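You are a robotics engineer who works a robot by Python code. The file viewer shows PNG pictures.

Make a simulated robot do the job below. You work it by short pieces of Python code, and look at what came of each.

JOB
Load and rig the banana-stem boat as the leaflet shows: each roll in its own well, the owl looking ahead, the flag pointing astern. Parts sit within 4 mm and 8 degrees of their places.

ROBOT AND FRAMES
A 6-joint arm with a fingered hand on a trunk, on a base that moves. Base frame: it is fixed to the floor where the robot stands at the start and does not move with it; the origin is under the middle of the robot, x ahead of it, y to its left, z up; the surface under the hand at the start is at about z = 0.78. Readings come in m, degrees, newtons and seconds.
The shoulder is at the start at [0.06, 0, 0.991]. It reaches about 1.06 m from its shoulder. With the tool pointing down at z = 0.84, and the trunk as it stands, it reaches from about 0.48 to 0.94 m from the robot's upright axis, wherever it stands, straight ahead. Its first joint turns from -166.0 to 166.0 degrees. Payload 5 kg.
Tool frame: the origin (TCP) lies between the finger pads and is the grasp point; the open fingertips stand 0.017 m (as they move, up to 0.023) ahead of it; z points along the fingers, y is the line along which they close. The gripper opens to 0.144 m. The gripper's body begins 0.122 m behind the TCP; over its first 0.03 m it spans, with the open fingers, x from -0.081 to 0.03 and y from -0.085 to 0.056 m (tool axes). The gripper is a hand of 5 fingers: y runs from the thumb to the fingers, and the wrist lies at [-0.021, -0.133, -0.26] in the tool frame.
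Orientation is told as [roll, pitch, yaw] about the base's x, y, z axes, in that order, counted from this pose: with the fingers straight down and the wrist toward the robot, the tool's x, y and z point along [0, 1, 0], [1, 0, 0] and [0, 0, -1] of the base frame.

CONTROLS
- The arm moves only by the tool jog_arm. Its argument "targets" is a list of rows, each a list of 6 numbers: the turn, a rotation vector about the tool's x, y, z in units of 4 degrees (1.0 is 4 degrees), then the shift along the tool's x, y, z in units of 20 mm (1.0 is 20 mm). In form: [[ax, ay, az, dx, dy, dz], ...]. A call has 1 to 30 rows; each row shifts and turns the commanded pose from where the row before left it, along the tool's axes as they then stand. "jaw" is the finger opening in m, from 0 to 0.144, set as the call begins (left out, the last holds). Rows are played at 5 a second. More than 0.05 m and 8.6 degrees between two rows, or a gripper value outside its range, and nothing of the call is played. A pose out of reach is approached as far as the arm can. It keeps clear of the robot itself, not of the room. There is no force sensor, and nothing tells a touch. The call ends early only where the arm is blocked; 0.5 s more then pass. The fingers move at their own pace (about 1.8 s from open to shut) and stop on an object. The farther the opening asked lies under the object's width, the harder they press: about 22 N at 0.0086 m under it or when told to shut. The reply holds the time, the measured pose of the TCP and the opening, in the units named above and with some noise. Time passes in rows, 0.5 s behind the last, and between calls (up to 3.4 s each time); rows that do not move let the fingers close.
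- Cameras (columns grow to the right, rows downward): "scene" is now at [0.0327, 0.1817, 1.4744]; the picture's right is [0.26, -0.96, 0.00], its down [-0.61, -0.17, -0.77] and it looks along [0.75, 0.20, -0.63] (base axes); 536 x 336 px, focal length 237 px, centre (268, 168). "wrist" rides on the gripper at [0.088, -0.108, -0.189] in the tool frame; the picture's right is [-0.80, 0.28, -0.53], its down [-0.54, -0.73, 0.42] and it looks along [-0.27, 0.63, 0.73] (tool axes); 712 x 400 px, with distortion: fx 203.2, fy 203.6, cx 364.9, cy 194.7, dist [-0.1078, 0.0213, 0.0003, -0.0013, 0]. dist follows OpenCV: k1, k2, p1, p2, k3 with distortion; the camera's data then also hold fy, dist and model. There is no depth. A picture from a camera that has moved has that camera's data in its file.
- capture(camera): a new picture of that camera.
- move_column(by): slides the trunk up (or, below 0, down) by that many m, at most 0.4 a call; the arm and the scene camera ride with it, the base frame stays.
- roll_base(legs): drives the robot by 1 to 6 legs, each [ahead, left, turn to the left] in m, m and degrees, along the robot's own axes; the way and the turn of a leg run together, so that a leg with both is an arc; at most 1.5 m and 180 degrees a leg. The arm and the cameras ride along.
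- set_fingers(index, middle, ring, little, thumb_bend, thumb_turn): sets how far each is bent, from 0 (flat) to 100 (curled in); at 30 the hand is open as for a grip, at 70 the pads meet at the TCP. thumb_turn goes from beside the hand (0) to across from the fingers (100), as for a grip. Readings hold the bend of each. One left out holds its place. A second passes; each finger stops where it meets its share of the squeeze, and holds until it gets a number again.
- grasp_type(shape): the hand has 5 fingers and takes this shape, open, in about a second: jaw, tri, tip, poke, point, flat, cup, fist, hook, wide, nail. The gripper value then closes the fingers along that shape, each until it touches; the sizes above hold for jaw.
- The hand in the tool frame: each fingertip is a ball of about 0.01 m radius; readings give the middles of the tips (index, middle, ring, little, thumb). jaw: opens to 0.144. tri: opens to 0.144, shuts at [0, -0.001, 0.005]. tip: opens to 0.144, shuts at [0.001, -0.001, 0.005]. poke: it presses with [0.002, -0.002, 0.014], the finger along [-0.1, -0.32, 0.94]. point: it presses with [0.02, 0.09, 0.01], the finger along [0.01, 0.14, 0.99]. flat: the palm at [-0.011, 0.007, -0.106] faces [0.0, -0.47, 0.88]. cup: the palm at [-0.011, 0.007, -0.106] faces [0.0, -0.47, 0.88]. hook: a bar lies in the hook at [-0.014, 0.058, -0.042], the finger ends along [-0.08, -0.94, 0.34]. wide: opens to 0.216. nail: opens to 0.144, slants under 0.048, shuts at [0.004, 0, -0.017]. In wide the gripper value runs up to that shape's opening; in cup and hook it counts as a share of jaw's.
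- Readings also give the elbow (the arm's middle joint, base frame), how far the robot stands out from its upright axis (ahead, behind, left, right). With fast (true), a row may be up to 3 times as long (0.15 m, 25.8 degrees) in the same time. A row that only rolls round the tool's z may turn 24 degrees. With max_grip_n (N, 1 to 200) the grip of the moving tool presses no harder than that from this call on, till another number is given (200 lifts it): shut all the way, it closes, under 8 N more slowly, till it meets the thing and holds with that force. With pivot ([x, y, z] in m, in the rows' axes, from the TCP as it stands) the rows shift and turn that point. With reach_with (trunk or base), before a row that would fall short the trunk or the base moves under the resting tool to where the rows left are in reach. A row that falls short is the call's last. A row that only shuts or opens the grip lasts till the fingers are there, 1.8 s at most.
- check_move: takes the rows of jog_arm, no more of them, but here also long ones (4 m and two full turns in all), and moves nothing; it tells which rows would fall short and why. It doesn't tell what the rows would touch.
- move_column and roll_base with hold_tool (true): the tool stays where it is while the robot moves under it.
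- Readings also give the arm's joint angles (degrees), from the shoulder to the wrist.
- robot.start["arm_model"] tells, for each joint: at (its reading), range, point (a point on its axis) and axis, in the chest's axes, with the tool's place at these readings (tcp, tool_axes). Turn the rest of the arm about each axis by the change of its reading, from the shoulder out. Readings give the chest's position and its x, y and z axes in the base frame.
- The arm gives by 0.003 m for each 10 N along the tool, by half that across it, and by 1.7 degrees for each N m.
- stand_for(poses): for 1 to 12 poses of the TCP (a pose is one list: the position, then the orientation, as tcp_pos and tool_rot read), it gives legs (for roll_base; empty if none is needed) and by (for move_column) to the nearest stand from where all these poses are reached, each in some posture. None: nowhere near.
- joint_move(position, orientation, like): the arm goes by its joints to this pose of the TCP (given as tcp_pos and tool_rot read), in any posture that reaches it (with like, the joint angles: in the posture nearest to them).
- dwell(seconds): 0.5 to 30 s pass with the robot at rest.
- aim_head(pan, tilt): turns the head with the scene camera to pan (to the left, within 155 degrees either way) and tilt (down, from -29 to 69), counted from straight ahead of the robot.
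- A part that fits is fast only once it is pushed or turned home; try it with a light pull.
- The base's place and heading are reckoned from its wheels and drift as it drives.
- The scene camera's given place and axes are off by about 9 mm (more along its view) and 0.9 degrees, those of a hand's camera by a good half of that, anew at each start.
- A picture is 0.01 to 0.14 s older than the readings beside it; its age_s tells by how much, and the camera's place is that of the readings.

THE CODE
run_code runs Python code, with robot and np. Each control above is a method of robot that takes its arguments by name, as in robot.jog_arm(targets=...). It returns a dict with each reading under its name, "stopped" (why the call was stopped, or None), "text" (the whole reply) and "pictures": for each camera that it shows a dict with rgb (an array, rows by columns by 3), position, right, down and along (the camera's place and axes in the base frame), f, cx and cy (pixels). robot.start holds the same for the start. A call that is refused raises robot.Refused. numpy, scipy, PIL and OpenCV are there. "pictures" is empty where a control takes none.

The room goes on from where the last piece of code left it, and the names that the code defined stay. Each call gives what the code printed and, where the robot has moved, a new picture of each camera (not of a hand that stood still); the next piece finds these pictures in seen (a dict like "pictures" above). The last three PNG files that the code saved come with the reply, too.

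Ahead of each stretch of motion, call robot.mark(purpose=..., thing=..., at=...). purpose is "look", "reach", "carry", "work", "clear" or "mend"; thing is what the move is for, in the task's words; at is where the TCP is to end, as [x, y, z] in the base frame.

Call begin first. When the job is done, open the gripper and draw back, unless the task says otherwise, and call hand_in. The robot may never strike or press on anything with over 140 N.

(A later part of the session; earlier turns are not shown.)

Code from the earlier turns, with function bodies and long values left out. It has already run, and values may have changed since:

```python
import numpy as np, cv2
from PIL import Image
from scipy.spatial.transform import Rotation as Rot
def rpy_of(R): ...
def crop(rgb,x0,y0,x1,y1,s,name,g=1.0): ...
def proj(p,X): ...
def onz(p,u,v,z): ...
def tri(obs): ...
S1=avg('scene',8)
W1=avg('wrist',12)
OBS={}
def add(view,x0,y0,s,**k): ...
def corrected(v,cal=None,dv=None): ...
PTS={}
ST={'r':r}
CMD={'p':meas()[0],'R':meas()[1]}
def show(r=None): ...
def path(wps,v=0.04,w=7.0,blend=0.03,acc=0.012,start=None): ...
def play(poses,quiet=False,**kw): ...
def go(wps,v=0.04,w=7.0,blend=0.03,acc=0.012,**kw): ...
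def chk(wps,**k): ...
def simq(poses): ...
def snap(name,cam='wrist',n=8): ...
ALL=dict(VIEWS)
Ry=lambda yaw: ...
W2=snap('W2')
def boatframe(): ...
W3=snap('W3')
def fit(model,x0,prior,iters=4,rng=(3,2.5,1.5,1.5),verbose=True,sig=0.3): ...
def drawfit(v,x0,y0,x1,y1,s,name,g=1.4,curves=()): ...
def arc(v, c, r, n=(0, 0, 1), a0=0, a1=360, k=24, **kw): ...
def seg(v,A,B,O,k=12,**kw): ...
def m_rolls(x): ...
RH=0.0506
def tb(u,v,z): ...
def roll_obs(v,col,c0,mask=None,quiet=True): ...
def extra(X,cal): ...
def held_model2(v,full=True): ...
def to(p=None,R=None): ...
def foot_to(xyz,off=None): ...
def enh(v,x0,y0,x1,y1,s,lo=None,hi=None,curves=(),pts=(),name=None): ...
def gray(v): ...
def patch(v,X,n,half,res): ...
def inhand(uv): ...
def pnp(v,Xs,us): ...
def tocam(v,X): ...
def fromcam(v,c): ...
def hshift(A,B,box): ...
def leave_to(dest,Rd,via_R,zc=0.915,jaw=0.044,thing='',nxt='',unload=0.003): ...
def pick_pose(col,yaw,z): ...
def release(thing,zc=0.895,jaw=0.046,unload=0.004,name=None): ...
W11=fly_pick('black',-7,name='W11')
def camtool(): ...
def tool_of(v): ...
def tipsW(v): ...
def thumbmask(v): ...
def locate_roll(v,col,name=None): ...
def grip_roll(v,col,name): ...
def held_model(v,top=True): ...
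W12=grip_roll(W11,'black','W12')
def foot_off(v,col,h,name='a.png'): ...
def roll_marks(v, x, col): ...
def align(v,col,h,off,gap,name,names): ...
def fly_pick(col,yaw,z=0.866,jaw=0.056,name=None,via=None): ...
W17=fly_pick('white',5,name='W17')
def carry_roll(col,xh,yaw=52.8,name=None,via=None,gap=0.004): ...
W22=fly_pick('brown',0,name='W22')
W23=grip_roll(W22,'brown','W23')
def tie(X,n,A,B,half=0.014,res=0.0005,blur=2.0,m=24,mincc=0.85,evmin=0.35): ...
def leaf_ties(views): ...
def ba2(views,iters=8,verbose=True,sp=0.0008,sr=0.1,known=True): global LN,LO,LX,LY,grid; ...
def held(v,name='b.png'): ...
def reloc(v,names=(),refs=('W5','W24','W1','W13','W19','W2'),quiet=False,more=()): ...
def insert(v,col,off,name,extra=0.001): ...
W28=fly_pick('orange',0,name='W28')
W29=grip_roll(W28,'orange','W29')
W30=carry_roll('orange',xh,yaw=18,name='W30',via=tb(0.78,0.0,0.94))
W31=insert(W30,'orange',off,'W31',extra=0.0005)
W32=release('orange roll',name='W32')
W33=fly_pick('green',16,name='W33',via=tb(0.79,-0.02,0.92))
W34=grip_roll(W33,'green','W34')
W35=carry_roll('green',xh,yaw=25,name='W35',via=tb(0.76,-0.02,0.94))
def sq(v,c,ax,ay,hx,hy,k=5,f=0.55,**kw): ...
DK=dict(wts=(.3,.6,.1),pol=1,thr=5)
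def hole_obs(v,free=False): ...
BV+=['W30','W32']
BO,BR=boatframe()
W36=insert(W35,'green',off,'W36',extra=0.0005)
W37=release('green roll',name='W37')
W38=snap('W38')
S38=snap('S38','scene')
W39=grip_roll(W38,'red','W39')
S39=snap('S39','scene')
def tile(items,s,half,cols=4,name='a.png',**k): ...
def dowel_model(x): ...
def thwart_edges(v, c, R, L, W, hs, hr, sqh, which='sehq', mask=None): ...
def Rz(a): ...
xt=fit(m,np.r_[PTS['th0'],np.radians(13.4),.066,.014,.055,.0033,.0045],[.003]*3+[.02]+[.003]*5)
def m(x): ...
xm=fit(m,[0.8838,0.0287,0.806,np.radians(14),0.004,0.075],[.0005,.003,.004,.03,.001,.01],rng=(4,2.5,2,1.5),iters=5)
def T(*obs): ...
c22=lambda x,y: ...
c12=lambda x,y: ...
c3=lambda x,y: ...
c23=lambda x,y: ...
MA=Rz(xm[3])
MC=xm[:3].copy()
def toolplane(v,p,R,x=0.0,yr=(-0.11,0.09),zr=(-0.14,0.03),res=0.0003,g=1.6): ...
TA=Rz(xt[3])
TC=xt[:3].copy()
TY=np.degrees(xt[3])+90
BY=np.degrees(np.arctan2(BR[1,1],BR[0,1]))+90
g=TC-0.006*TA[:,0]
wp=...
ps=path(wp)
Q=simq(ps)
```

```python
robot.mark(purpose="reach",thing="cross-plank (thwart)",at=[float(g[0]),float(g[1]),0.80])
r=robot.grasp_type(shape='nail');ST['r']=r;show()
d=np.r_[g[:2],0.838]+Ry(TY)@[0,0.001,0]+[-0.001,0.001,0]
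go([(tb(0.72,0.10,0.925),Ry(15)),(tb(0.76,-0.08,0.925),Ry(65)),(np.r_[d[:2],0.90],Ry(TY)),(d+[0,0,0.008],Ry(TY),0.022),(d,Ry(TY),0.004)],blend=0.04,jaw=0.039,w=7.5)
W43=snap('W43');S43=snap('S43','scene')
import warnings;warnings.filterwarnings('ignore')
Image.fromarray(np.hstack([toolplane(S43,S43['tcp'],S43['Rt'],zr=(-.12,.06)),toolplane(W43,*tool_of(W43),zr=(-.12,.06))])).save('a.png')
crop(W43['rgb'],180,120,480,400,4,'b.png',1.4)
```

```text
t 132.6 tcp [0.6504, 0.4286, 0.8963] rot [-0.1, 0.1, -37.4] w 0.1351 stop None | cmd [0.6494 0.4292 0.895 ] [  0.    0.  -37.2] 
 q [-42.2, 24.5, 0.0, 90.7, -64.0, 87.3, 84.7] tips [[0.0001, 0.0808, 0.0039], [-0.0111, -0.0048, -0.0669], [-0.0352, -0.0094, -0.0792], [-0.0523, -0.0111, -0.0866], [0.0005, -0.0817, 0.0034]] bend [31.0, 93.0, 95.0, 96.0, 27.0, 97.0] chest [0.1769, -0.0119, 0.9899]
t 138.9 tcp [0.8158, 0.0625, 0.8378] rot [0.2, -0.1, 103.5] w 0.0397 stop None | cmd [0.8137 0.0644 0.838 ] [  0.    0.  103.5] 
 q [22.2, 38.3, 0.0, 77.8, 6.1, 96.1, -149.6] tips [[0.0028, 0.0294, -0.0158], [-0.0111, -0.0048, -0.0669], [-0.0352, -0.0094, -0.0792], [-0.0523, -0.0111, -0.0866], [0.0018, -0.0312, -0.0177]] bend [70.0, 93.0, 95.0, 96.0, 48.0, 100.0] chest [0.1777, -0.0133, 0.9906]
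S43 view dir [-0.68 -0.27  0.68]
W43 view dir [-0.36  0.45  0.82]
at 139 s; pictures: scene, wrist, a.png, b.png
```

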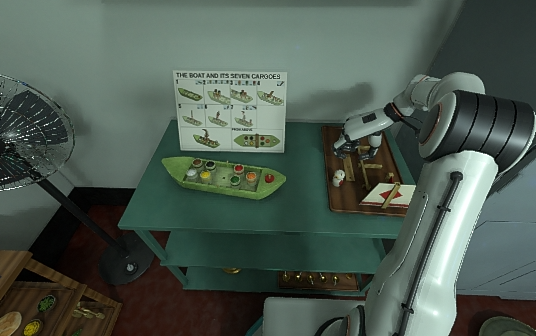

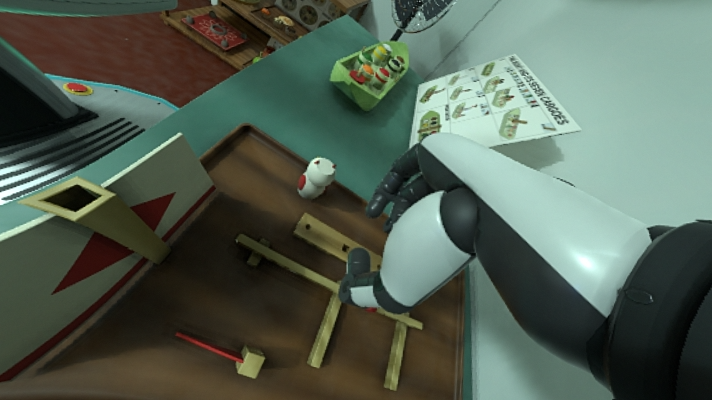

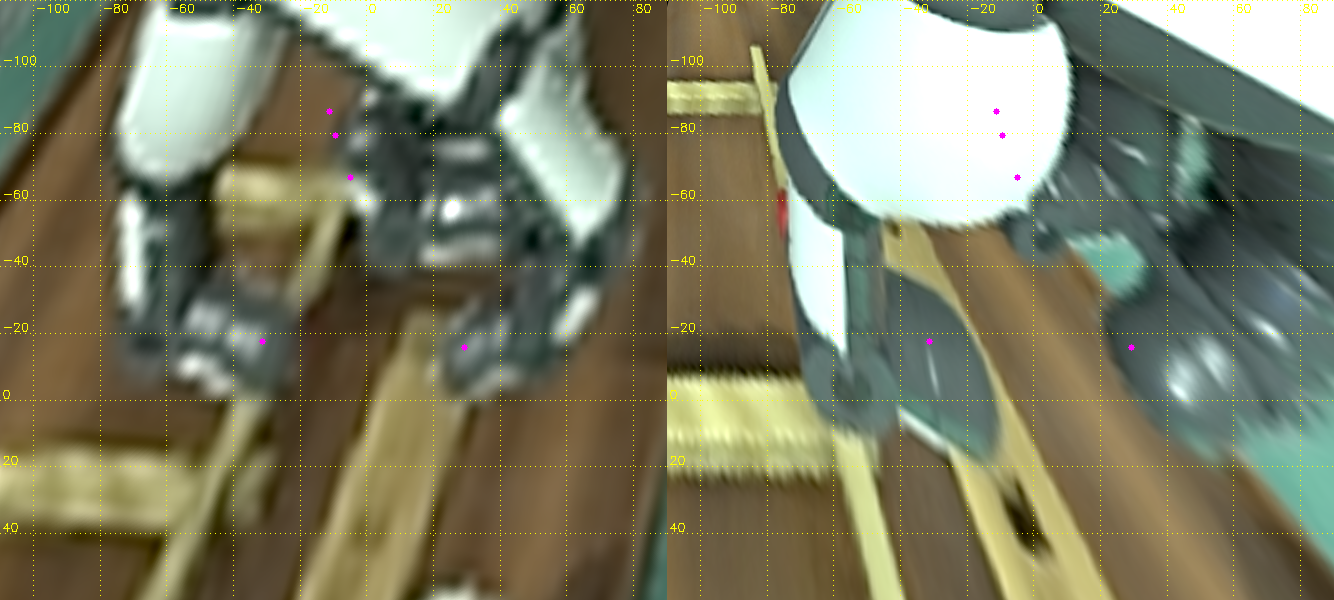

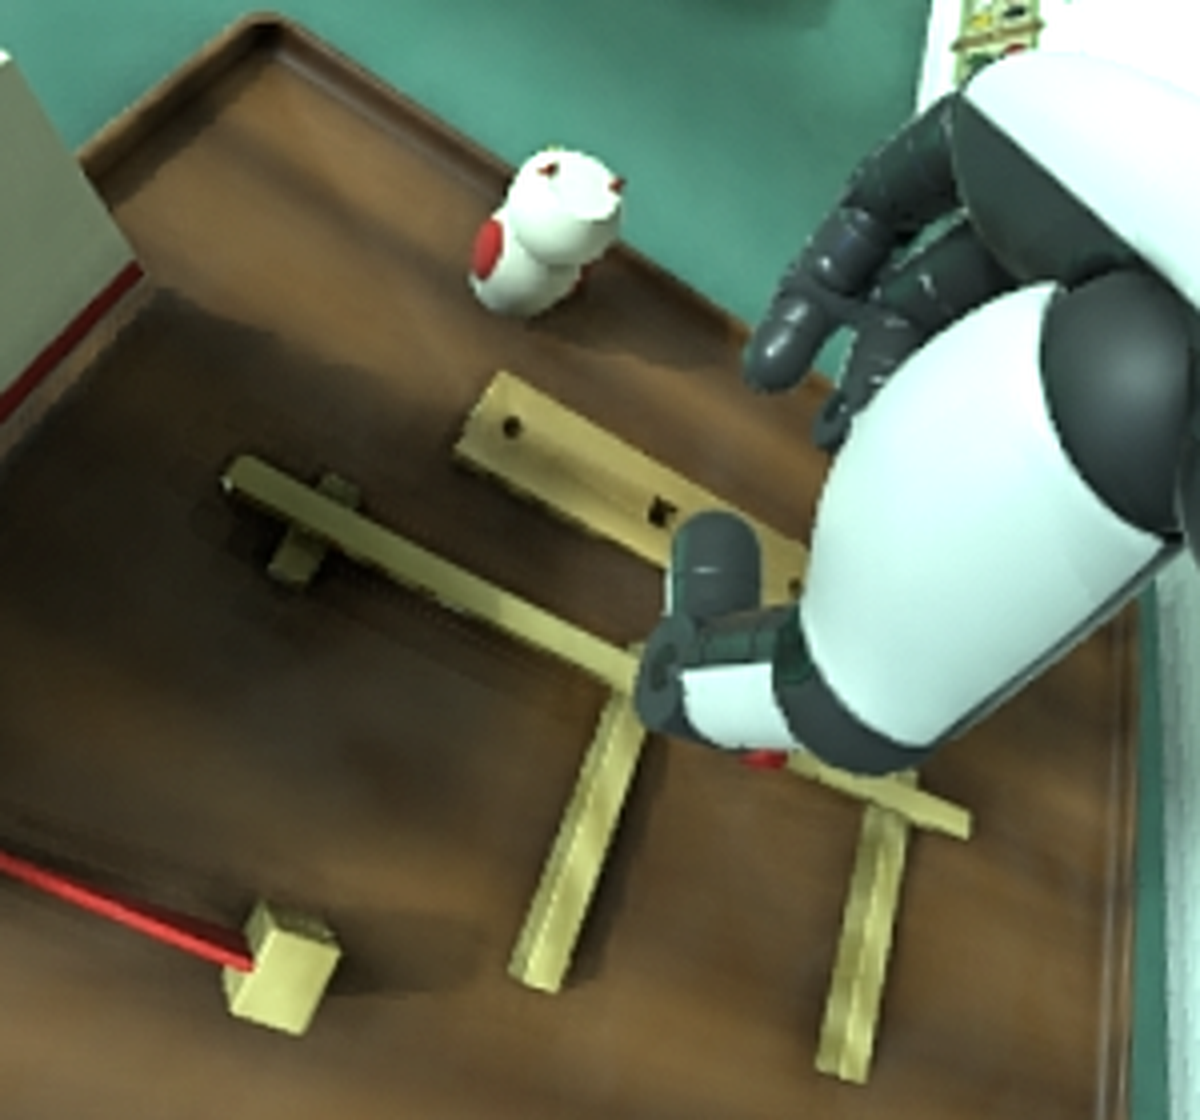

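```python
TL,TW,THS,THR,TSQ=xt[4],0.0144,xt[6],xt[7],xt[8]
def mast_top_edges(v,c,R,spans=((0.008,0.078),(-0.16,-0.008)),hw=0.0041,mask=None):
    a,b,_=R.T;kw=dict(o=dict(wts=(.4,.6,0),pol=-1,thr=10),mask=mask or (lambda uv:~inhand(uv)))
    return [seg(v,c+s*hw*b+t0*a,c+s*hw*b+t1*a,s*b,14,**kw) for s in (1,-1) for t0,t1 in spans]
def reloc_edges(v,model,ties=True,rng=(3,2,1.5,1.5)):
    # camera pose from known edges (and leaflet ties, as a start)
    if ties:
        try: reloc(v,quiet=True)
        except Exception as e: print('no ties',e)
    d0=v.get('dv',np.zeros(6)).copy()
    def m(d):
        vv=dict(v);vv.update(corrected(v,None,d));return model(vv)
    d=fit(m,d0,[np.radians(.07)]*3+[.001]*3,rng=rng,verbose=False);v['dv']=d;v.update(corrected(v,None,d))
    for g in fit.M: g['v']=v
    fit.E=[(v,e) for _,e in fit.E]
    print(v['name'],'rot',np.degrees(d[:3]).round(2),'shift',(d[3:]*1e3).round(1),'tool',tool_of(v)[0],rpy_of(tool_of(v)[1]).round(2))
def m(x): return sum([thwart_edges(v,x[:3],Rz(x[3]),*x[4:],mask=lambda uv:~inhand(uv)) for v in (W2,W3,W22,W23)],[])
xt=fit(m,xt,[.003]*3+[.02]+[.003]*5);TC=xt[:3].copy();TA=Rz(xt[3]);TL,TW,THS,THR,TSQ=xt[4:]
nh=lambda uv:~inhand(uv)
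tray_model=lambda v:thwart_edges(v,TC,TA,TL,TW,THS,THR,TSQ,mask=nh)+mast_top_edges(v,MC,MA)
reloc_edges(W43,tray_model);drawfit(W43,225,190,440,345,6,'a.png')
p,R=tool_of(W43);print('plank in tool',((TC-p)@R*1e3).round(1),np.degrees(np.arctan2(*(R.T@-TA[:,0])[1::-1])))
```

```text
fit [0.8208 0.0639 0.7931 0.2358 0.0673 0.015  0.0554 0.0033 0.0044] sd*1e3 [0.04 0.02 0.1  0.59 0.06 0.02 0.07 0.04 0.05] n 388 mad px 0.13
W43 rot [ 0.04 -0.17 -0.03] shift [-0.2  1.8 -2.4] tool [0.8176 0.0637 0.8346] [  0.05  -0.09 103.34]
plank in tool [-3.3 -0.6 41.5] -0.16744644809523
at 139 s; pictures: a.png
```

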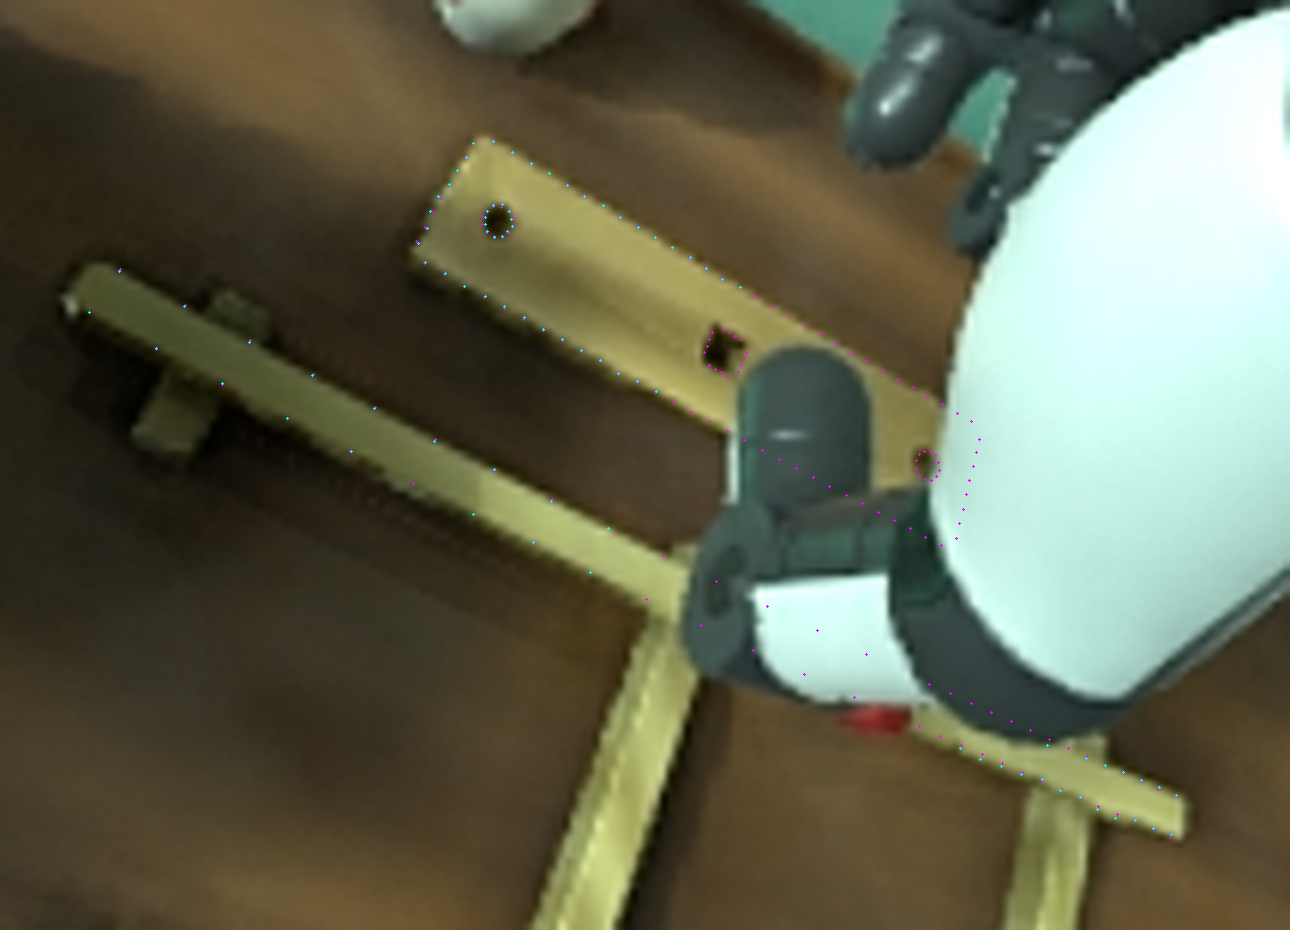

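```python
def th_obs(v,which=('th0','th1','th2')):
    for n in which:
        c0=TC+{'th0':0,'th1':1,'th2':-1}[n]*THS*TA[:,0]
        if n=='th0': mm=lambda x:sq(v,np.r_[x[:2],c0[2]],TA[:,0],TA[:,1],x[2],x[2],o=DK)
        else: mm=lambda x:[arc(v,np.r_[x[:2],c0[2]],x[2],(0,0,1),0,330,12,o=DK)]
        x=fit(mm,np.r_[c0[:2],TSQ if n=='th0' else THR],[.003,.003,.0003],rng=(2,1.5,1.2,1.2),verbose=False);OBS[n][v['name']]=tuple(proj(v,np.r_[x[:2],c0[2]])[0])
th_obs(W43,('th0','th2'));th_obs(W2);th_obs(W22);th_obs(W23);th_obs(W3,('th0',))
for v in (W11,W12,W17,W28,W29,W33,W34): th_obs(v,('th1',))
for v in (W28,W29): roll_obs(v,'green',PTS['m_green'])
roll_obs(W28,'orange',PTS['m_orange'],mask=thumbmask(W28));roll_obs(W33,'green',PTS['m_green'],mask=thumbmask(W33))
add('W43',225,190,6,mfoot=(1187,818),r2R=((533/4+180-225)*6,(983/4+120-190)*6));add('W43',180,120,4,flagtop=(283,985))
OBS['mfoot']['W22']=c22(573,101)[1:];OBS['mfoot']['W12']=c12(398,107)[1:];OBS['mfoot']['W23']=c23(853,64)[1:];del OBS['r2R']
OBS['flagtop']['W22']=c22(783,1020)[1:];OBS['flagtop']['W23']=c23(1068,967)[1:]
BV=list(dict.fromkeys(BV+['W28','W29','W33','W34','W35','W37','W38','W40','W42','W43']))
leaf_ties(['S1','W0','W1','W2','W3','W5','W10','W13','W16','W19','W21','W24','W30','W32','W35','W37','W38','W40','W42','W43']);ba2(BV)
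```

```text
wrist [-0.17  0.09 -0.1 ] [3.8 1.1 4.6] +- [0.04 0.04 0.04] [0.8 0.7 1.1]
scene [ 0.04 -0.16 -0.1 ] [-11.2   3.    7.1] +- [0.12 0.1  0.08] [1.5 2.  1.4]
S0 33 med 0.12 [-0.05 -0.01  0.01] [ 0.1 -0.2 -0.1] []
S1 187 med 0.05 [ 0.02  0.   -0.04] [0.  0.1 0. ] [('t_36', [-3.3, -1.4])]
S2 19 med 0.06 [ 0.    0.02 -0.01] [-0.2  0.   0. ] []
W0 74 med 0.09 [-0.02 -0.09 -0.02] [-0.1  0.2 -0.2] [('gSF', [0.3, -1.2]), ('t_117', [26.4, 6.2])]
W1 142 med 0.04 [ 0.08  0.04 -0.13] [-0.2  0.2 -0. ] [('leafBL', [0.3, 1.7])]
W2 44 med 0.08 [-0.05 -0.02 -0.01] [ 0.8 -0.7 -0.5] []
W3 13 med 0.06 [-0.07  0.06  0.04] [ 0.1 -0.9 -0.2] [('th2', [0.1, 1.1])]
W5 49 med 0.04 [-0.08  0.03  0.1 ] [ 0.8 -0.2 -0.5] []
W10 30 med 0.02 [0.01 0.08 0.06] [-1.   0.2 -0.1] [('t_36', [1.6, 5.2])]
W13 52 med 0.04 [-0.03  0.01 -0.05] [ 0.1  0.1 -0.9] [('t_3', [-9.1, -14.8])]
W16 36 med 0.04 [0.02 0.04 0.02] [ 0.3  0.4 -0.4] []
W19 37 med 0.02 [0.03 0.06 0.11] [ 0.4  0.1 -0.5] [('t_36', [1.7, 5.7])]
W21 27 med 0.03 [ 0.03 -0.03  0.07] [ 0.1 -0.1  0.4] []
W24 102 med 0.06 [-0.07  0.04  0.06] [-0.1 -0.2  0.7] [('t_94', [-1.7, -0.2]), ('t_162', [-4.1, -0.5])]
W11 4 med 0.03 [-0.03  0.01 -0.03] [-0.3 -0.3  0.2] []
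W12 5 med 0.05 [-0.05 -0.04 -0.03] [ 0.9 -0.8  0.2] []
W17 3 med 0.01 [-0.    0.03  0.01] [-0.4 -0.  -0.4] []
W22 8 med 0.06 [ 0.01 -0.04 -0.02] [0.  0.3 0.3] []
W23 6 med 0.09 [ 0.03 -0.03 -0.02] [-0.1  0.3  0.8] []
W30 97 med 0.04 [ 0.   -0.01  0.  ] [-0.8  1.3 -0.3] []
W32 109 med 0.03 [-0.02 -0.04  0.02] [-0.3  0.2  0.5] []
W28 3 med 0.06 [ 0.04 -0.02 -0.04] [ 0.5  0.2 -0. ] []
W29 2 med 0.03 [ 0.06 -0.03  0.04] [0.3 1.  0.1] []
W33 2 med 0.10 [ 0.01  0.04 -0.04] [-0.5 -0.2 -0.7] []
W34 1 med 0.02 [-0.01  0.02 -0.01] [-0.3 -0.2  0.1] []
W35 94 med 0.03 [ 0.05 -0.05 -0.03] [-1.  -0.4  0.7] []
W37 96 med 0.03 [ 0.03 -0.06 -0.01] [-0.  -0.7  0.6] []
W38 73 med 0.04 [-0.02 -0.01  0.03] [ 0.  -0.5  0.1] []
W40 71 med 0.07 [ 0.02  0.02 -0.06] [ 0.9 -0.2 -0.2] []
W42 82 med 0.05 [ 0.03  0.05 -0.05] [ 0.1 -0.   0.1] []
W43 81 med 0.06 [ 0.03 -0.09 -0.01] [-0.1  0.9  0.2] []
     hole [0.6174 0.479  0.8023] [0.4 0.4 1.5] 20
    w_red [0.6486 0.4305 0.8024] [0.4 0.4 1.5] 21
  w_green [0.5992 0.4241 0.8024] [0.4 0.4 1.5] 21
 w_orange [0.6305 0.3777 0.8023] [0.4 0.4 1.5] 16
  w_black [0.6352 0.5335 0.8024] [0.5 0.5 1.5] 4
 w_yellow [0.5858 0.5277 0.8025] [0.5 0.5 1.5] 4
  w_brown [0.6287 0.5832 0.8024] [0.5 0.5 1.5] 8
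     disc [0.6393 0.315  0.8377] [1.4 1.3 3.6] 4
   leafBR [0.8284 0.3142 0.7839] [0.8 0.7 1.8] 6
   leafBL [0.7071 0.7184 0.7833] [0.9 0.8 1.9] 7
  w_white [0.5793 0.5768 0.8024] [0.4 0.4 1.5] 13
      th1 [0.8743 0.0764 0.794 ] [0.4 0.4 1.5] 16
      th0 [0.8207 0.0637 0.7939] [0.4 0.4 1.5] 9
  sailtop [ 0.684  -0.0636  0.9071] [1.5 1.5 2.5] 5
   sailTR [ 0.6973 -0.1165  0.9047] [1.6 2.1 2.7] 3
   sailBL [0.6681 0.0096 0.7839] [ 8.   2.8 11.3] 4
   trayFL [0.6139 0.0944 0.7937] [1.3 1.2 3.7] 4
   trayFR [ 0.6774 -0.1581  0.7915] [1.8 2.3 3.4] 3
  flagtop [ 0.8062 -0.0804  0.8187] [0.5 0.6 1.9] 6
      th2 [0.7672 0.051  0.794 ] [0.4 0.4 1.5] 9
   sailTL [ 0.6765 -0.0149  0.901 ] [10.5  4.2 11.9] 3
   collar [0.884  0.0283 0.8064] [1.5 1.2 2.9] 5
  mastfar [0.9258 0.0514 0.8337] [42.1  6.1 33.2] 4
 mastnear [ 0.7214 -0.011   0.8061] [11.9  4.1 14.2] 4
      gPA [0.6528 0.6152 0.8177] [0.9 1.1 2. ] 5
      gPF [0.6846 0.357  0.8184] [2.2 2.  4.7] 3
      gSF [0.5816 0.3436 0.8195] [1.  1.5 3.8] 3
     dowP [0.6713 0.485  0.8338] [1.8 2.9 4. ] 3
     dowS [0.5619 0.4718 0.8324] [0.8 2.1 3.2] 3
      peg [0.6402 0.3155 0.851 ] [1.5 1.4 3.9] 3
 m_yellow [0.9126 0.1113 0.8131] [0.5 0.4 1.5] 3
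  m_brown [ 0.9152 -0.0497  0.8131] [0.5 0.5 1.5] 6
  m_green [0.9921 0.1512 0.813 ] [0.5 0.4 1.5] 10
      stP [0.5941 0.6982 0.8524] [0.6 0.6 1.6] 5
      stS [0.583  0.6969 0.8512] [0.6 0.6 1.6] 5
      gSA [0.5496 0.6008 0.8204] [1.  1.1 3. ] 4
  m_white [1.0363 0.0571 0.813 ] [0.6 0.5 1.5] 4
 m_orange [ 1.0145 -0.035   0.813 ] [0.6 0.5 1.5] 4
    mfoot [0.965  0.0469 0.8066] [0.9 0.6 1.9] 4
at 139 s; pictures: none, as the robot has not moved
```

```python
def prune(views):
    for n in [n for n in OBS if n[:2]=='t_' and n in PTS]:
        for k in list(OBS[n]):
            if k in views and np.abs(proj(ALL[k],PTS[n])[0]-OBS[n][k]).max()>0.9: del OBS[n][k]
        if len(OBS[n])<2: del OBS[n];del PTS[n]
prune(BV);ba2(BV,verbose=False,iters=4);BO,BR=boatframe();ZT=PTS['m_yellow'][2]-RH/2
def m(x): return sum([thwart_edges(v,x[:3],Rz(x[3]),*x[4:],mask=nh) for v in (W2,W3,W22,W23,W43)],[])
xt=fit(m,xt,[.003]*3+[.02]+[.003]*5);TC=xt[:3].copy();TA=Rz(xt[3]);TL,TW,THS,THR,TSQ=xt[4:]
def m(x): return sum([mast_top_edges(v,x[:3],Rz(x[3]),((0.008,0.075),(-0.13,-0.008)),x[4]) for v in (W2,W3,W11,W12,W22,W23,W28,W29,W43)],[])
xm=fit(m,xm[:5],[.0005,.003,.004,.03,.001]);MC=xm[:3].copy();MA=Rz(xm[3])
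p,R=tool_of(W43);print('plank in tool',((TC-p)@R*1e3).round(1),p)
robot.mark(purpose="reach",thing="cross-plank (thwart)",at=[float(TC[0]),float(TC[1]),0.803])
r=robot.grasp_type(shape='tip');ST['r']=r;show()
want=np.r_[TC[:2],0.807]-R@[-0.0025,-0.0012,0];dd=want-p;print(dd)
c=CMD['p'].copy();Rr=CMD['R']
play([(c+dd*[k/7,k/7,0.25*(k/7)**2],Rr) for k in range(1,8)]+path([(c+dd*[1,1,0.8],Rr,0.008),(c+dd,Rr,0.003)],start=(c+dd*[1,1,.25],Rr)),jaw=0.038)
W44=snap('W44');S44=snap('S44','scene');reloc(W44);p,R=tool_of(W44);print('plank in tool',((TC-p)@R*1e3).round(1),p)
crop(W44['rgb'],260,170,420,320,8,'a.png',1.6)
Image.fromarray(np.hstack([toolplane(S44,S44['tcp'],S44['Rt'],zr=(-.1,.04)),toolplane(W44,*tool_of(W44),zr=(-.1,.04))])).save('b.png')
```

```text
fit [0.8208 0.0637 0.7936 0.234  0.0672 0.015  0.0553 0.0033 0.0044] sd*1e3 [0.04 0.02 0.09 0.57 0.05 0.02 0.06 0.04 0.05] n 436 mad px 0.13
fit [0.8838 0.0268 0.806  0.2361 0.0041] sd*1e3 [0.5  0.12 0.12 0.38 0.02] n 317 mad px 0.18
plank in tool [-3.6  0.  43.4] [0.8174 0.0628 0.8371]
t 139.8 tcp [0.8159, 0.0625, 0.8378] rot [0.2, 0.0, 103.5] w 0.1321 stop None | cmd [0.8137 0.0644 0.838 ] [  0.    0.  103.5] 
 q [22.2, 38.3, 0.0, 77.8, 6.1, 96.1, -149.6] tips [[0.0001, 0.0771, 0.005], [-0.0111, -0.0048, -0.0669], [-0.0352, -0.0094, -0.0792], [-0.0523, -0.0111, -0.0866], [0.0002, -0.0794, 0.003]] bend [33.0, 93.0, 95.0, 96.0, 20.0, 97.0] chest [0.1777, -0.0133, 0.9906]
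[ 0.0007  0.0015 -0.0301]
t 144.4 tcp [0.8163, 0.066, 0.8076] rot [0.2, -0.1, 103.5] w 0.039 stop None | cmd [0.8144 0.0659 0.8079] [  0.    0.  103.5] 
 q [22.0, 40.4, 0.0, 79.0, 8.1, 92.5, -149.9] tips [[0.0, 0.0297, 0.0058], [-0.0111, -0.0048, -0.0669], [-0.0352, -0.0094, -0.0792], [-0.0507, -0.01, -0.088], [-0.0002, -0.0309, 0.0035]] bend [59.0, 93.0, 95.0, 96.0, 59.0, 100.0] chest [0.1778, -0.0133, 0.9905]
W44 ties 94 med 0.1 rot [ 0.   -0.04 -0.09] shift [ 0.2  0.5 -0.1] well res 
plank in tool [-2.5 -2.9 12.2] [0.8177 0.0659 0.8059]
S44 view dir [-0.67 -0.26  0.69]
W44 view dir [-0.36  0.45  0.82]
at 144 s; pictures: scene, wrist, a.png, b.png
```

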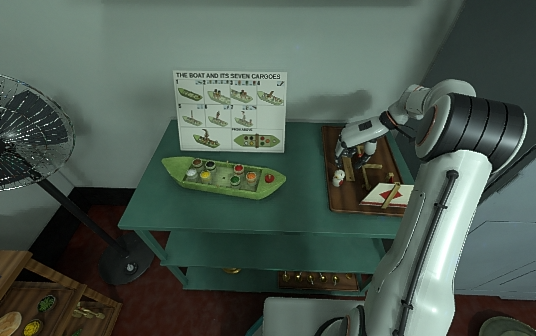

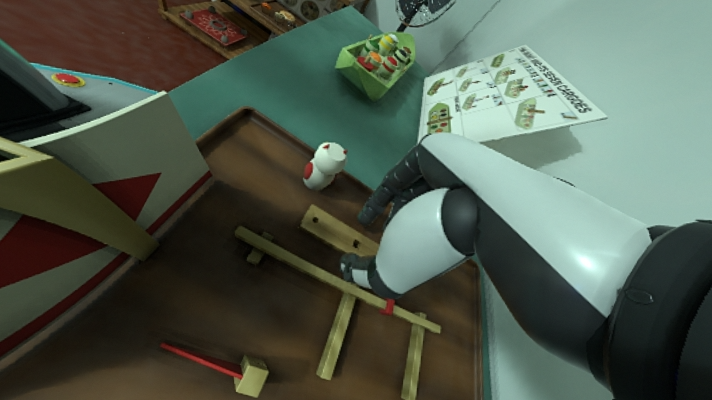

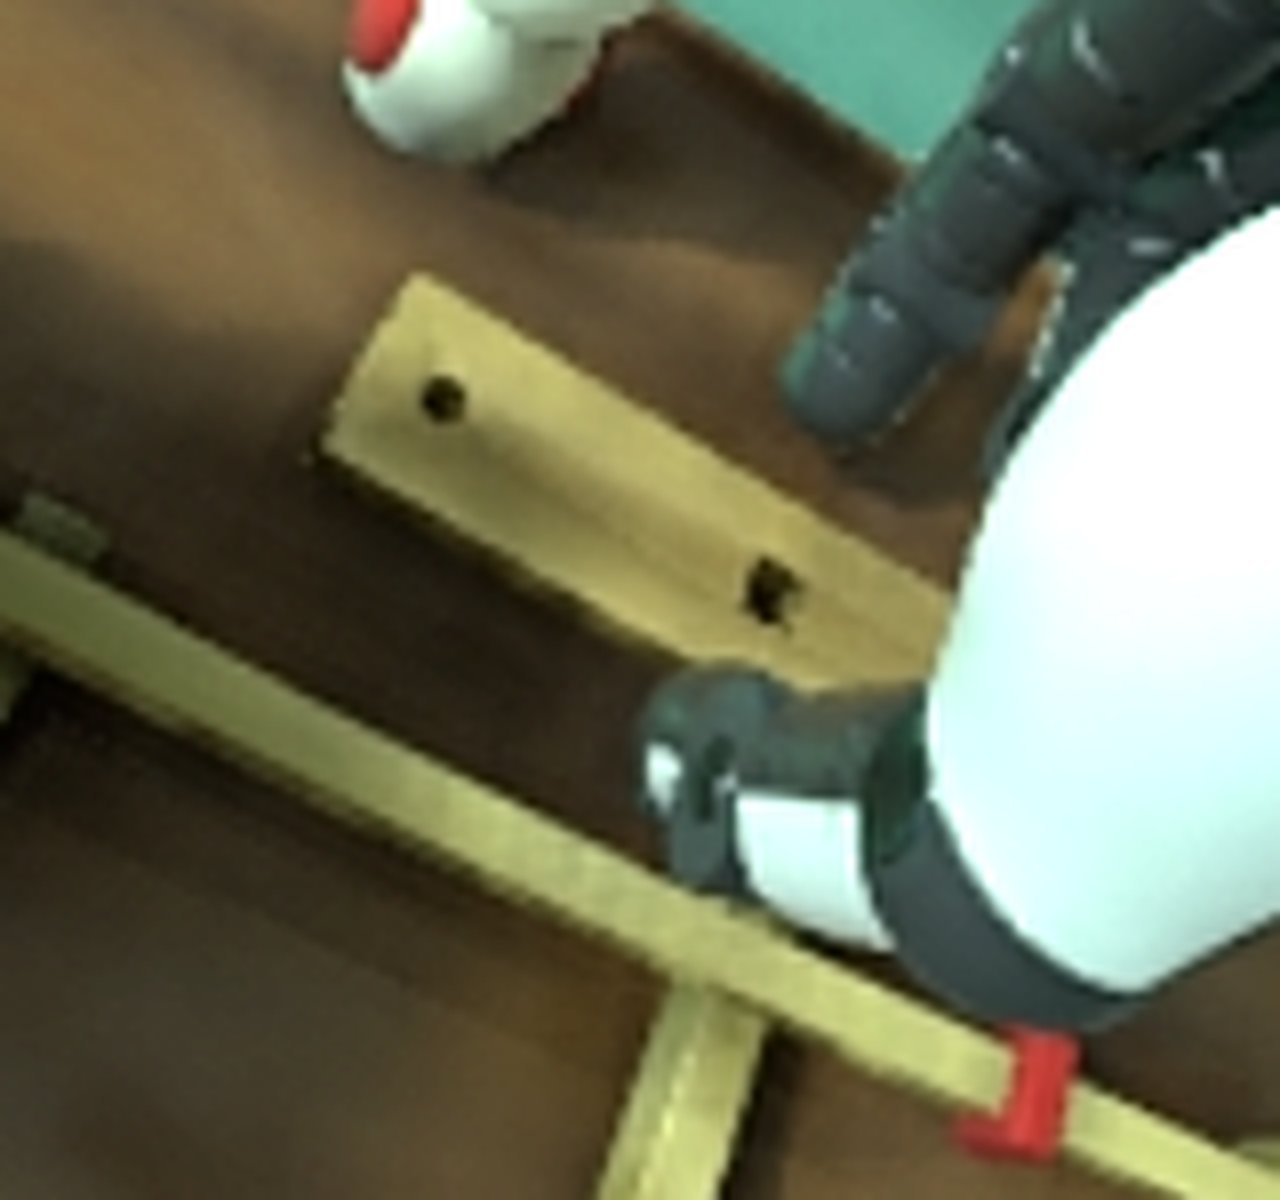

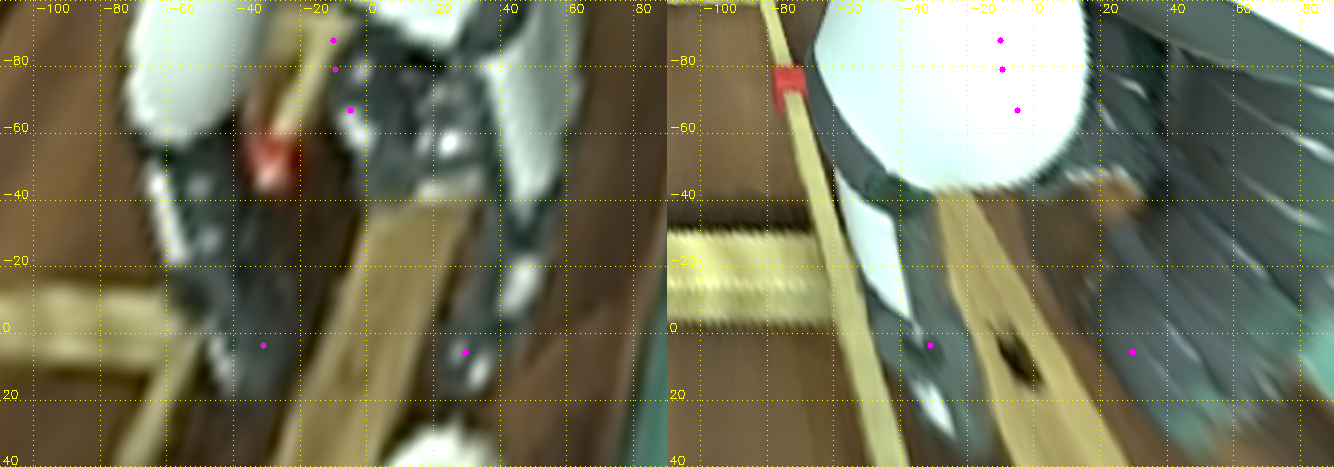

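```python
c=CMD['p'].copy();Rr=CMD['R'];dd=Rr@[0,-0.0008,0.0042]
play([(c+dd*k,Rr) for k in (0.4,0.75,1.0)])
W45=snap('W45');reloc(W45);p,R=tool_of(W45);print('plank in tool',((TC-p)@R*1e3).round(1),p,W45['Rt'].T@(W45['pos0']-W45['tcp']))
a=enh(W44,325,195,405,285,8,10,130);b=enh(W45,325,195,405,285,8,10,130);Image.fromarray(np.hstack([a,b])).save('a.png')
```

```text
t 145.3 tcp [0.8155, 0.0661, 0.804] rot [0.2, -0.1, 103.5] w 0.039 stop None | cmd [0.8146 0.0651 0.8037] [  0.    0.  103.5] 
 q [22.0, 40.6, 0.0, 79.1, 8.3, 92.2, -150.0] tips [[0.0, 0.0297, 0.0058], [-0.0111, -0.0048, -0.0669], [-0.0352, -0.0094, -0.0792], [-0.0507, -0.01, -0.088], [-0.0002, -0.0309, 0.0035]] bend [59.0, 93.0, 95.0, 96.0, 59.0, 100.0] chest [0.1777, -0.0133, 0.9906]
W45 ties 97 med 0.1 rot [-0.01 -0.01 -0.09] shift [ 0.2 -0.2 -0.7] well res 
plank in tool [-2.4 -2.6  8.9] [0.818  0.0656 0.8025] [ 0.0869 -0.1077 -0.1888]
at 145 s; pictures: scene, wrist, a.png
```

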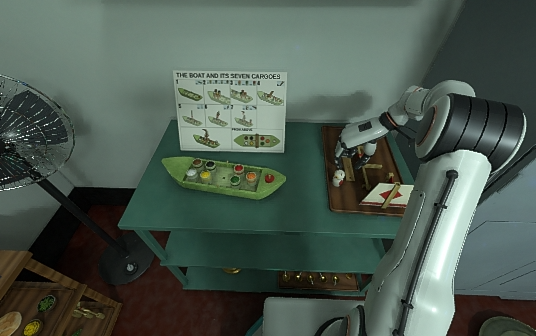

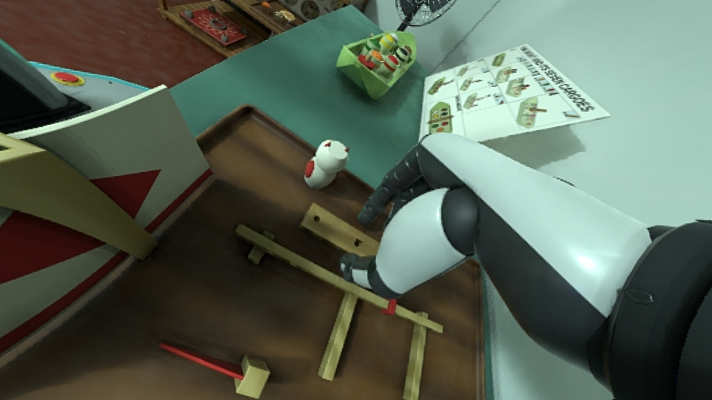

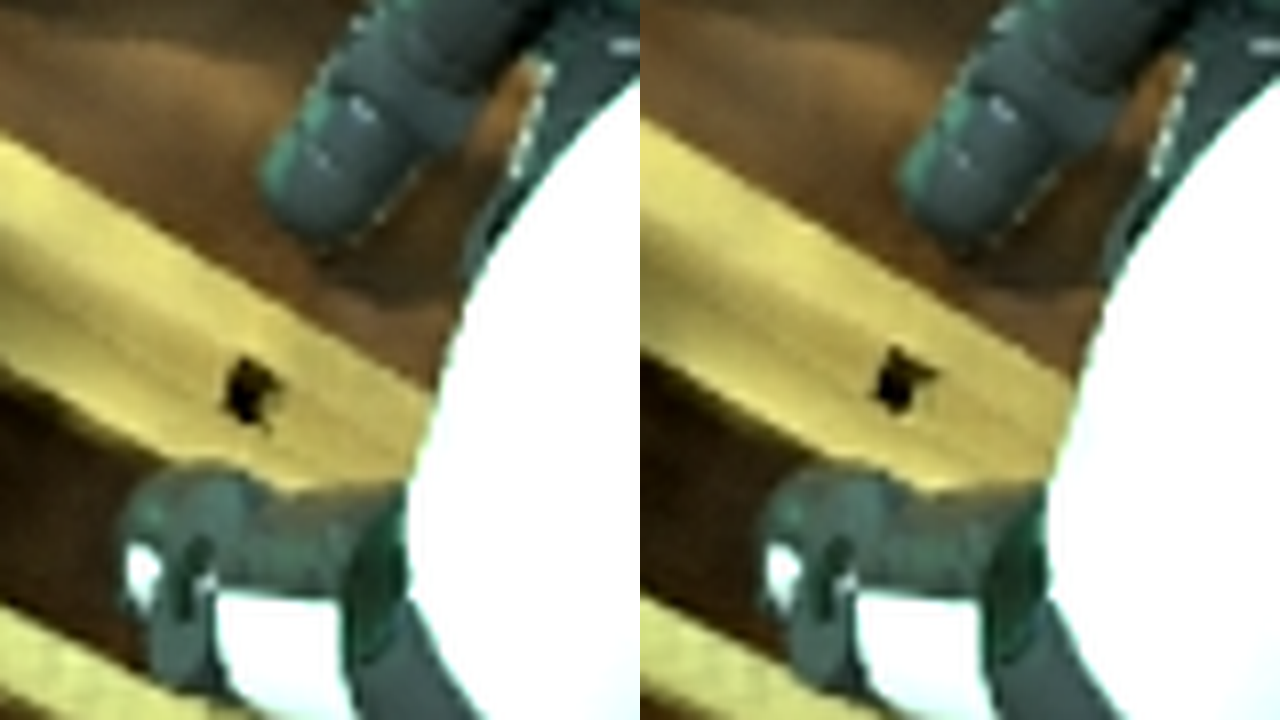

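```python
c=CMD['p'].copy();Rr=CMD['R'];dd=Rr@[0,-0.0003,0.002]
play([(c+dd*k,Rr) for k in (0.5,1.0)])
W46=snap('W46');reloc(W46);p,R=tool_of(W46);print('plank in tool',((TC-p)@R*1e3).round(1),p,W46['Rt'].T@(W46['pos0']-W46['tcp']))
print(hshift(W45,W46,(355,205,380,228)),hshift(W45,W46,(342,255,375,282)))
a=enh(W45,325,195,405,285,8,10,130);b=enh(W46,325,195,405,285,8,10,130);Image.fromarray(np.hstack([a,b])).save('a.png')
```

```text
t 145.9 tcp [0.8149, 0.0635, 0.8033] rot [0.2, -0.1, 103.3] w 0.0392 stop None | cmd [0.8147 0.0649 0.8017] [  0.    0.  103.5] 
 q [22.1, 40.6, 0.0, 79.2, 8.4, 92.1, -150.1] tips [[0.0, 0.0297, 0.0058], [-0.0111, -0.0048, -0.0669], [-0.0352, -0.0094, -0.0792], [-0.0507, -0.01, -0.088], [-0.0002, -0.0309, 0.0035]] bend [59.0, 93.0, 95.0, 96.0, 59.0, 100.0] chest [0.1775, -0.0133, 0.9906]
W46 ties 91 med 0.1 rot [-0.02 -0.02  0.  ] shift [-0.3 -0.3 -0.7] well res 
plank in tool [-3.2 -2.3  8.8] [0.8172 0.0652 0.8024] [ 0.086  -0.106  -0.1892]
(array([ 0.2 , -0.05], dtype=float32), 0.97) (array([ 0.01, -0.03], dtype=float32), 1.0)
at 146 s; pictures: scene, wrist, a.png
```

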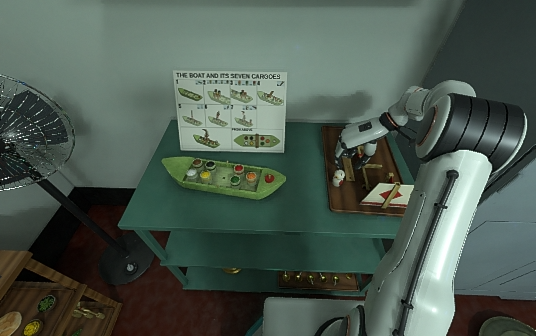

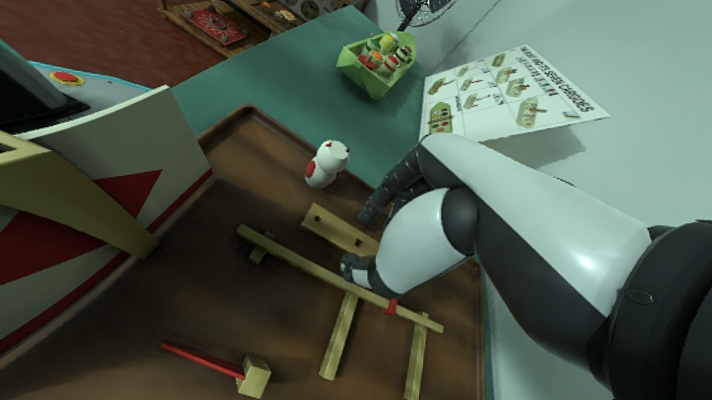

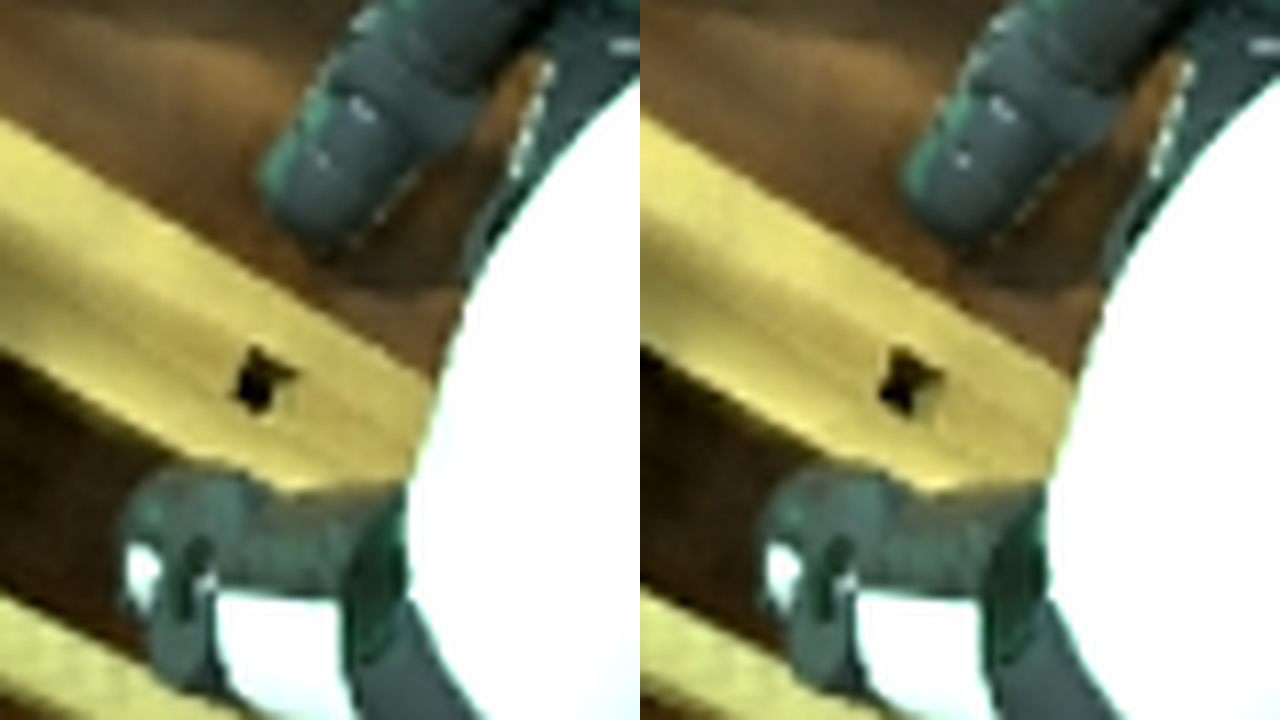

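```python
play([(CMD['p']+[0,0,0.0006],CMD['R'])],jaw=0.0,max_grip_n=8)
W47=snap('W47');reloc(W47)
def plank_in(v,x0,prior,name=None,which='sehq'):
    # x: middle of the top face in the tool frame, then turns about the tool's x (roll), y (pitch), z (yaw)
    p,R=tool_of(v);mk=thumbmask(v);iu=proj(v,tipsW(v)[0])[0]
    mask=lambda uv:mk(uv)&(np.linalg.norm(uv-iu,axis=1)>10)&(uv[:,0]<376)
    def m(x):
        A=R@Rot.from_rotvec(x[3:]).as_matrix()@np.diag([1,-1,-1.]);return thwart_edges(v,p+R@x[:3],A,TL,TW,THS,THR,TSQ,which,mask)
    x=fit(m,x0,prior,rng=(3,2.5,1.5,1.2),verbose=False);print(v['name'],'plank in tool',(x[:3]*1e3).round(2),np.degrees(x[3:]).round(2),'sd',(fit.sd[:3]*1e3).round(2),np.degrees(fit.sd[3:]).round(2))
    if name: drawfit(v,290,190,390,280,12,name,g=1.5)
    return x
p,R=tool_of(W47);c=(TC-p)@R;print(c,p)
x47=plank_in(W47,np.r_[c,0,0,0],[.003,.003,.0003,.01,.002,.05],'a.png')
```

```text
t 146.6 tcp [0.8134, 0.0661, 0.805] rot [0.2, -0.2, 103.4] w 0.0247 stop None | cmd [0.8147 0.0649 0.8023] [  0.    0.  103.5] 
 q [22.1, 40.6, 0.0, 79.2, 8.4, 92.3, -150.2] tips [[-0.0002, 0.0233, 0.0062], [-0.0111, -0.0048, -0.0669], [-0.0352, -0.0094, -0.0792], [-0.0507, -0.01, -0.088], [0.0, -0.0239, 0.0042]] bend [61.0, 93.0, 95.0, 96.0, 62.0, 100.0] chest [0.1775, -0.0133, 0.9906]
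W47 ties 95 med 0.1 rot [-0.03 -0.02  0.02] shift [0.2 0.4 1. ] well res 
[-0.0037 -0.0027  0.0098] [0.8166 0.0654 0.8035]
W47 plank in tool [-3.52  0.99  9.69] [ 0.35 -0.01  0.81] sd [0.15 0.2  0.3 ] [0.45 0.11 0.17]
at 147 s; pictures: scene, wrist, a.png
```

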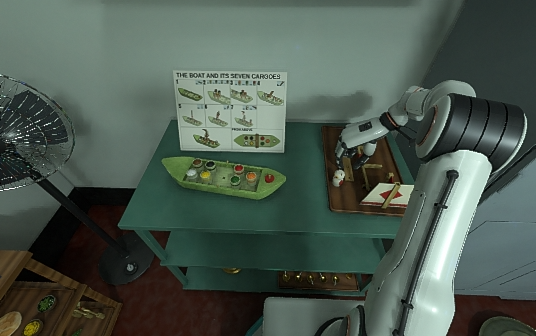

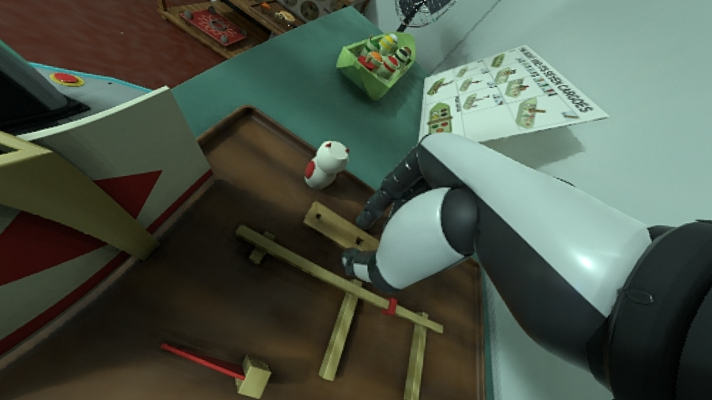

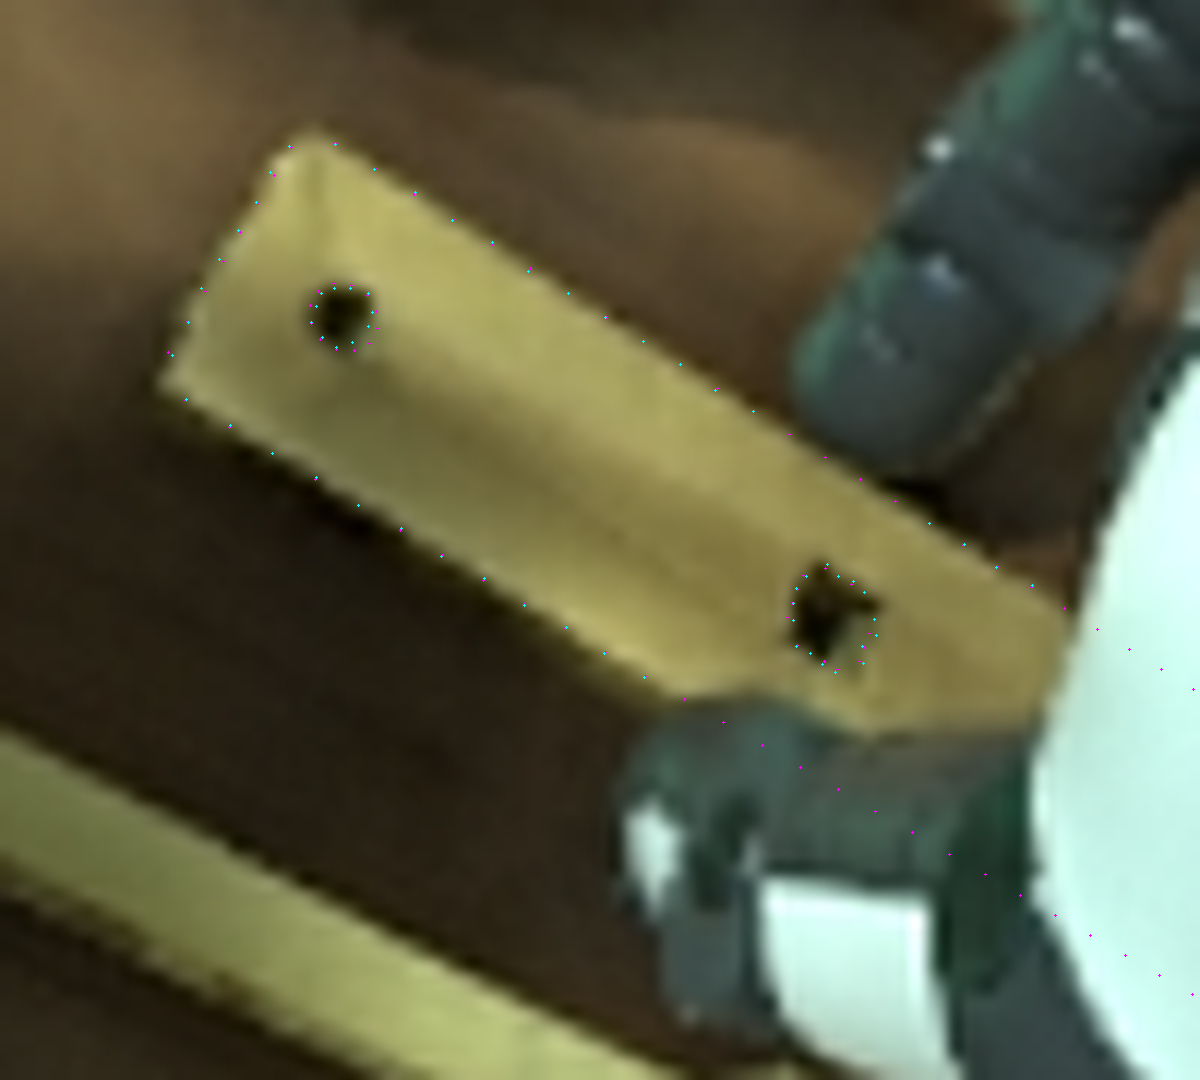

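```python
robot.mark(purpose="carry",thing="cross-plank (thwart)",at=[float(BO[0]),float(BO[1]),0.84])
c=CMD['p'].copy();Rr=CMD['R']
play([(c+[0,0,z],Rr) for z in (0.0,0.001,0.003,0.006,0.010,0.014,0.016)])
W48=snap('W48');reloc(W48)
a=enh(W47,290,190,400,280,6.5,10,130);b=enh(W48,290,190,400,280,6.5,10,130);Image.fromarray(np.hstack([a,b])).save('b.png')
x48=plank_in(W48,x47,[.003,.003,.001,.03,.03,.03],'a.png')
```

```text
t 148.4 tcp [0.8158, 0.0641, 0.8192] rot [0.2, 0.0, 103.5] w 0.0179 stop None | cmd [0.8147 0.0649 0.8183] [  0.    0.  103.5] 
 q [22.1, 39.5, 0.0, 78.6, 7.3, 93.8, -149.8] tips [[0.0017, 0.012, 0.0038], [-0.0126, -0.0027, -0.0825], [-0.035, -0.006, -0.0918], [-0.053, -0.0081, -0.1002], [-0.0001, -0.0172, 0.003]] bend [70.0, 100.0, 100.0, 100.0, 65.0, 100.0] chest [0.1777, -0.0133, 0.9905]
W48 ties 94 med 0.11 rot [-0.06 -0.03 -0.01] shift [0.5 0.1 0.4] well res 
W48 plank in tool [-2.32 -2.24  9.8 ] [0.34 1.75 5.18] sd [0.46 0.72 1.  ] [1.7  2.71 1.55]
at 148 s; pictures: scene, wrist, b.png, a.png
```

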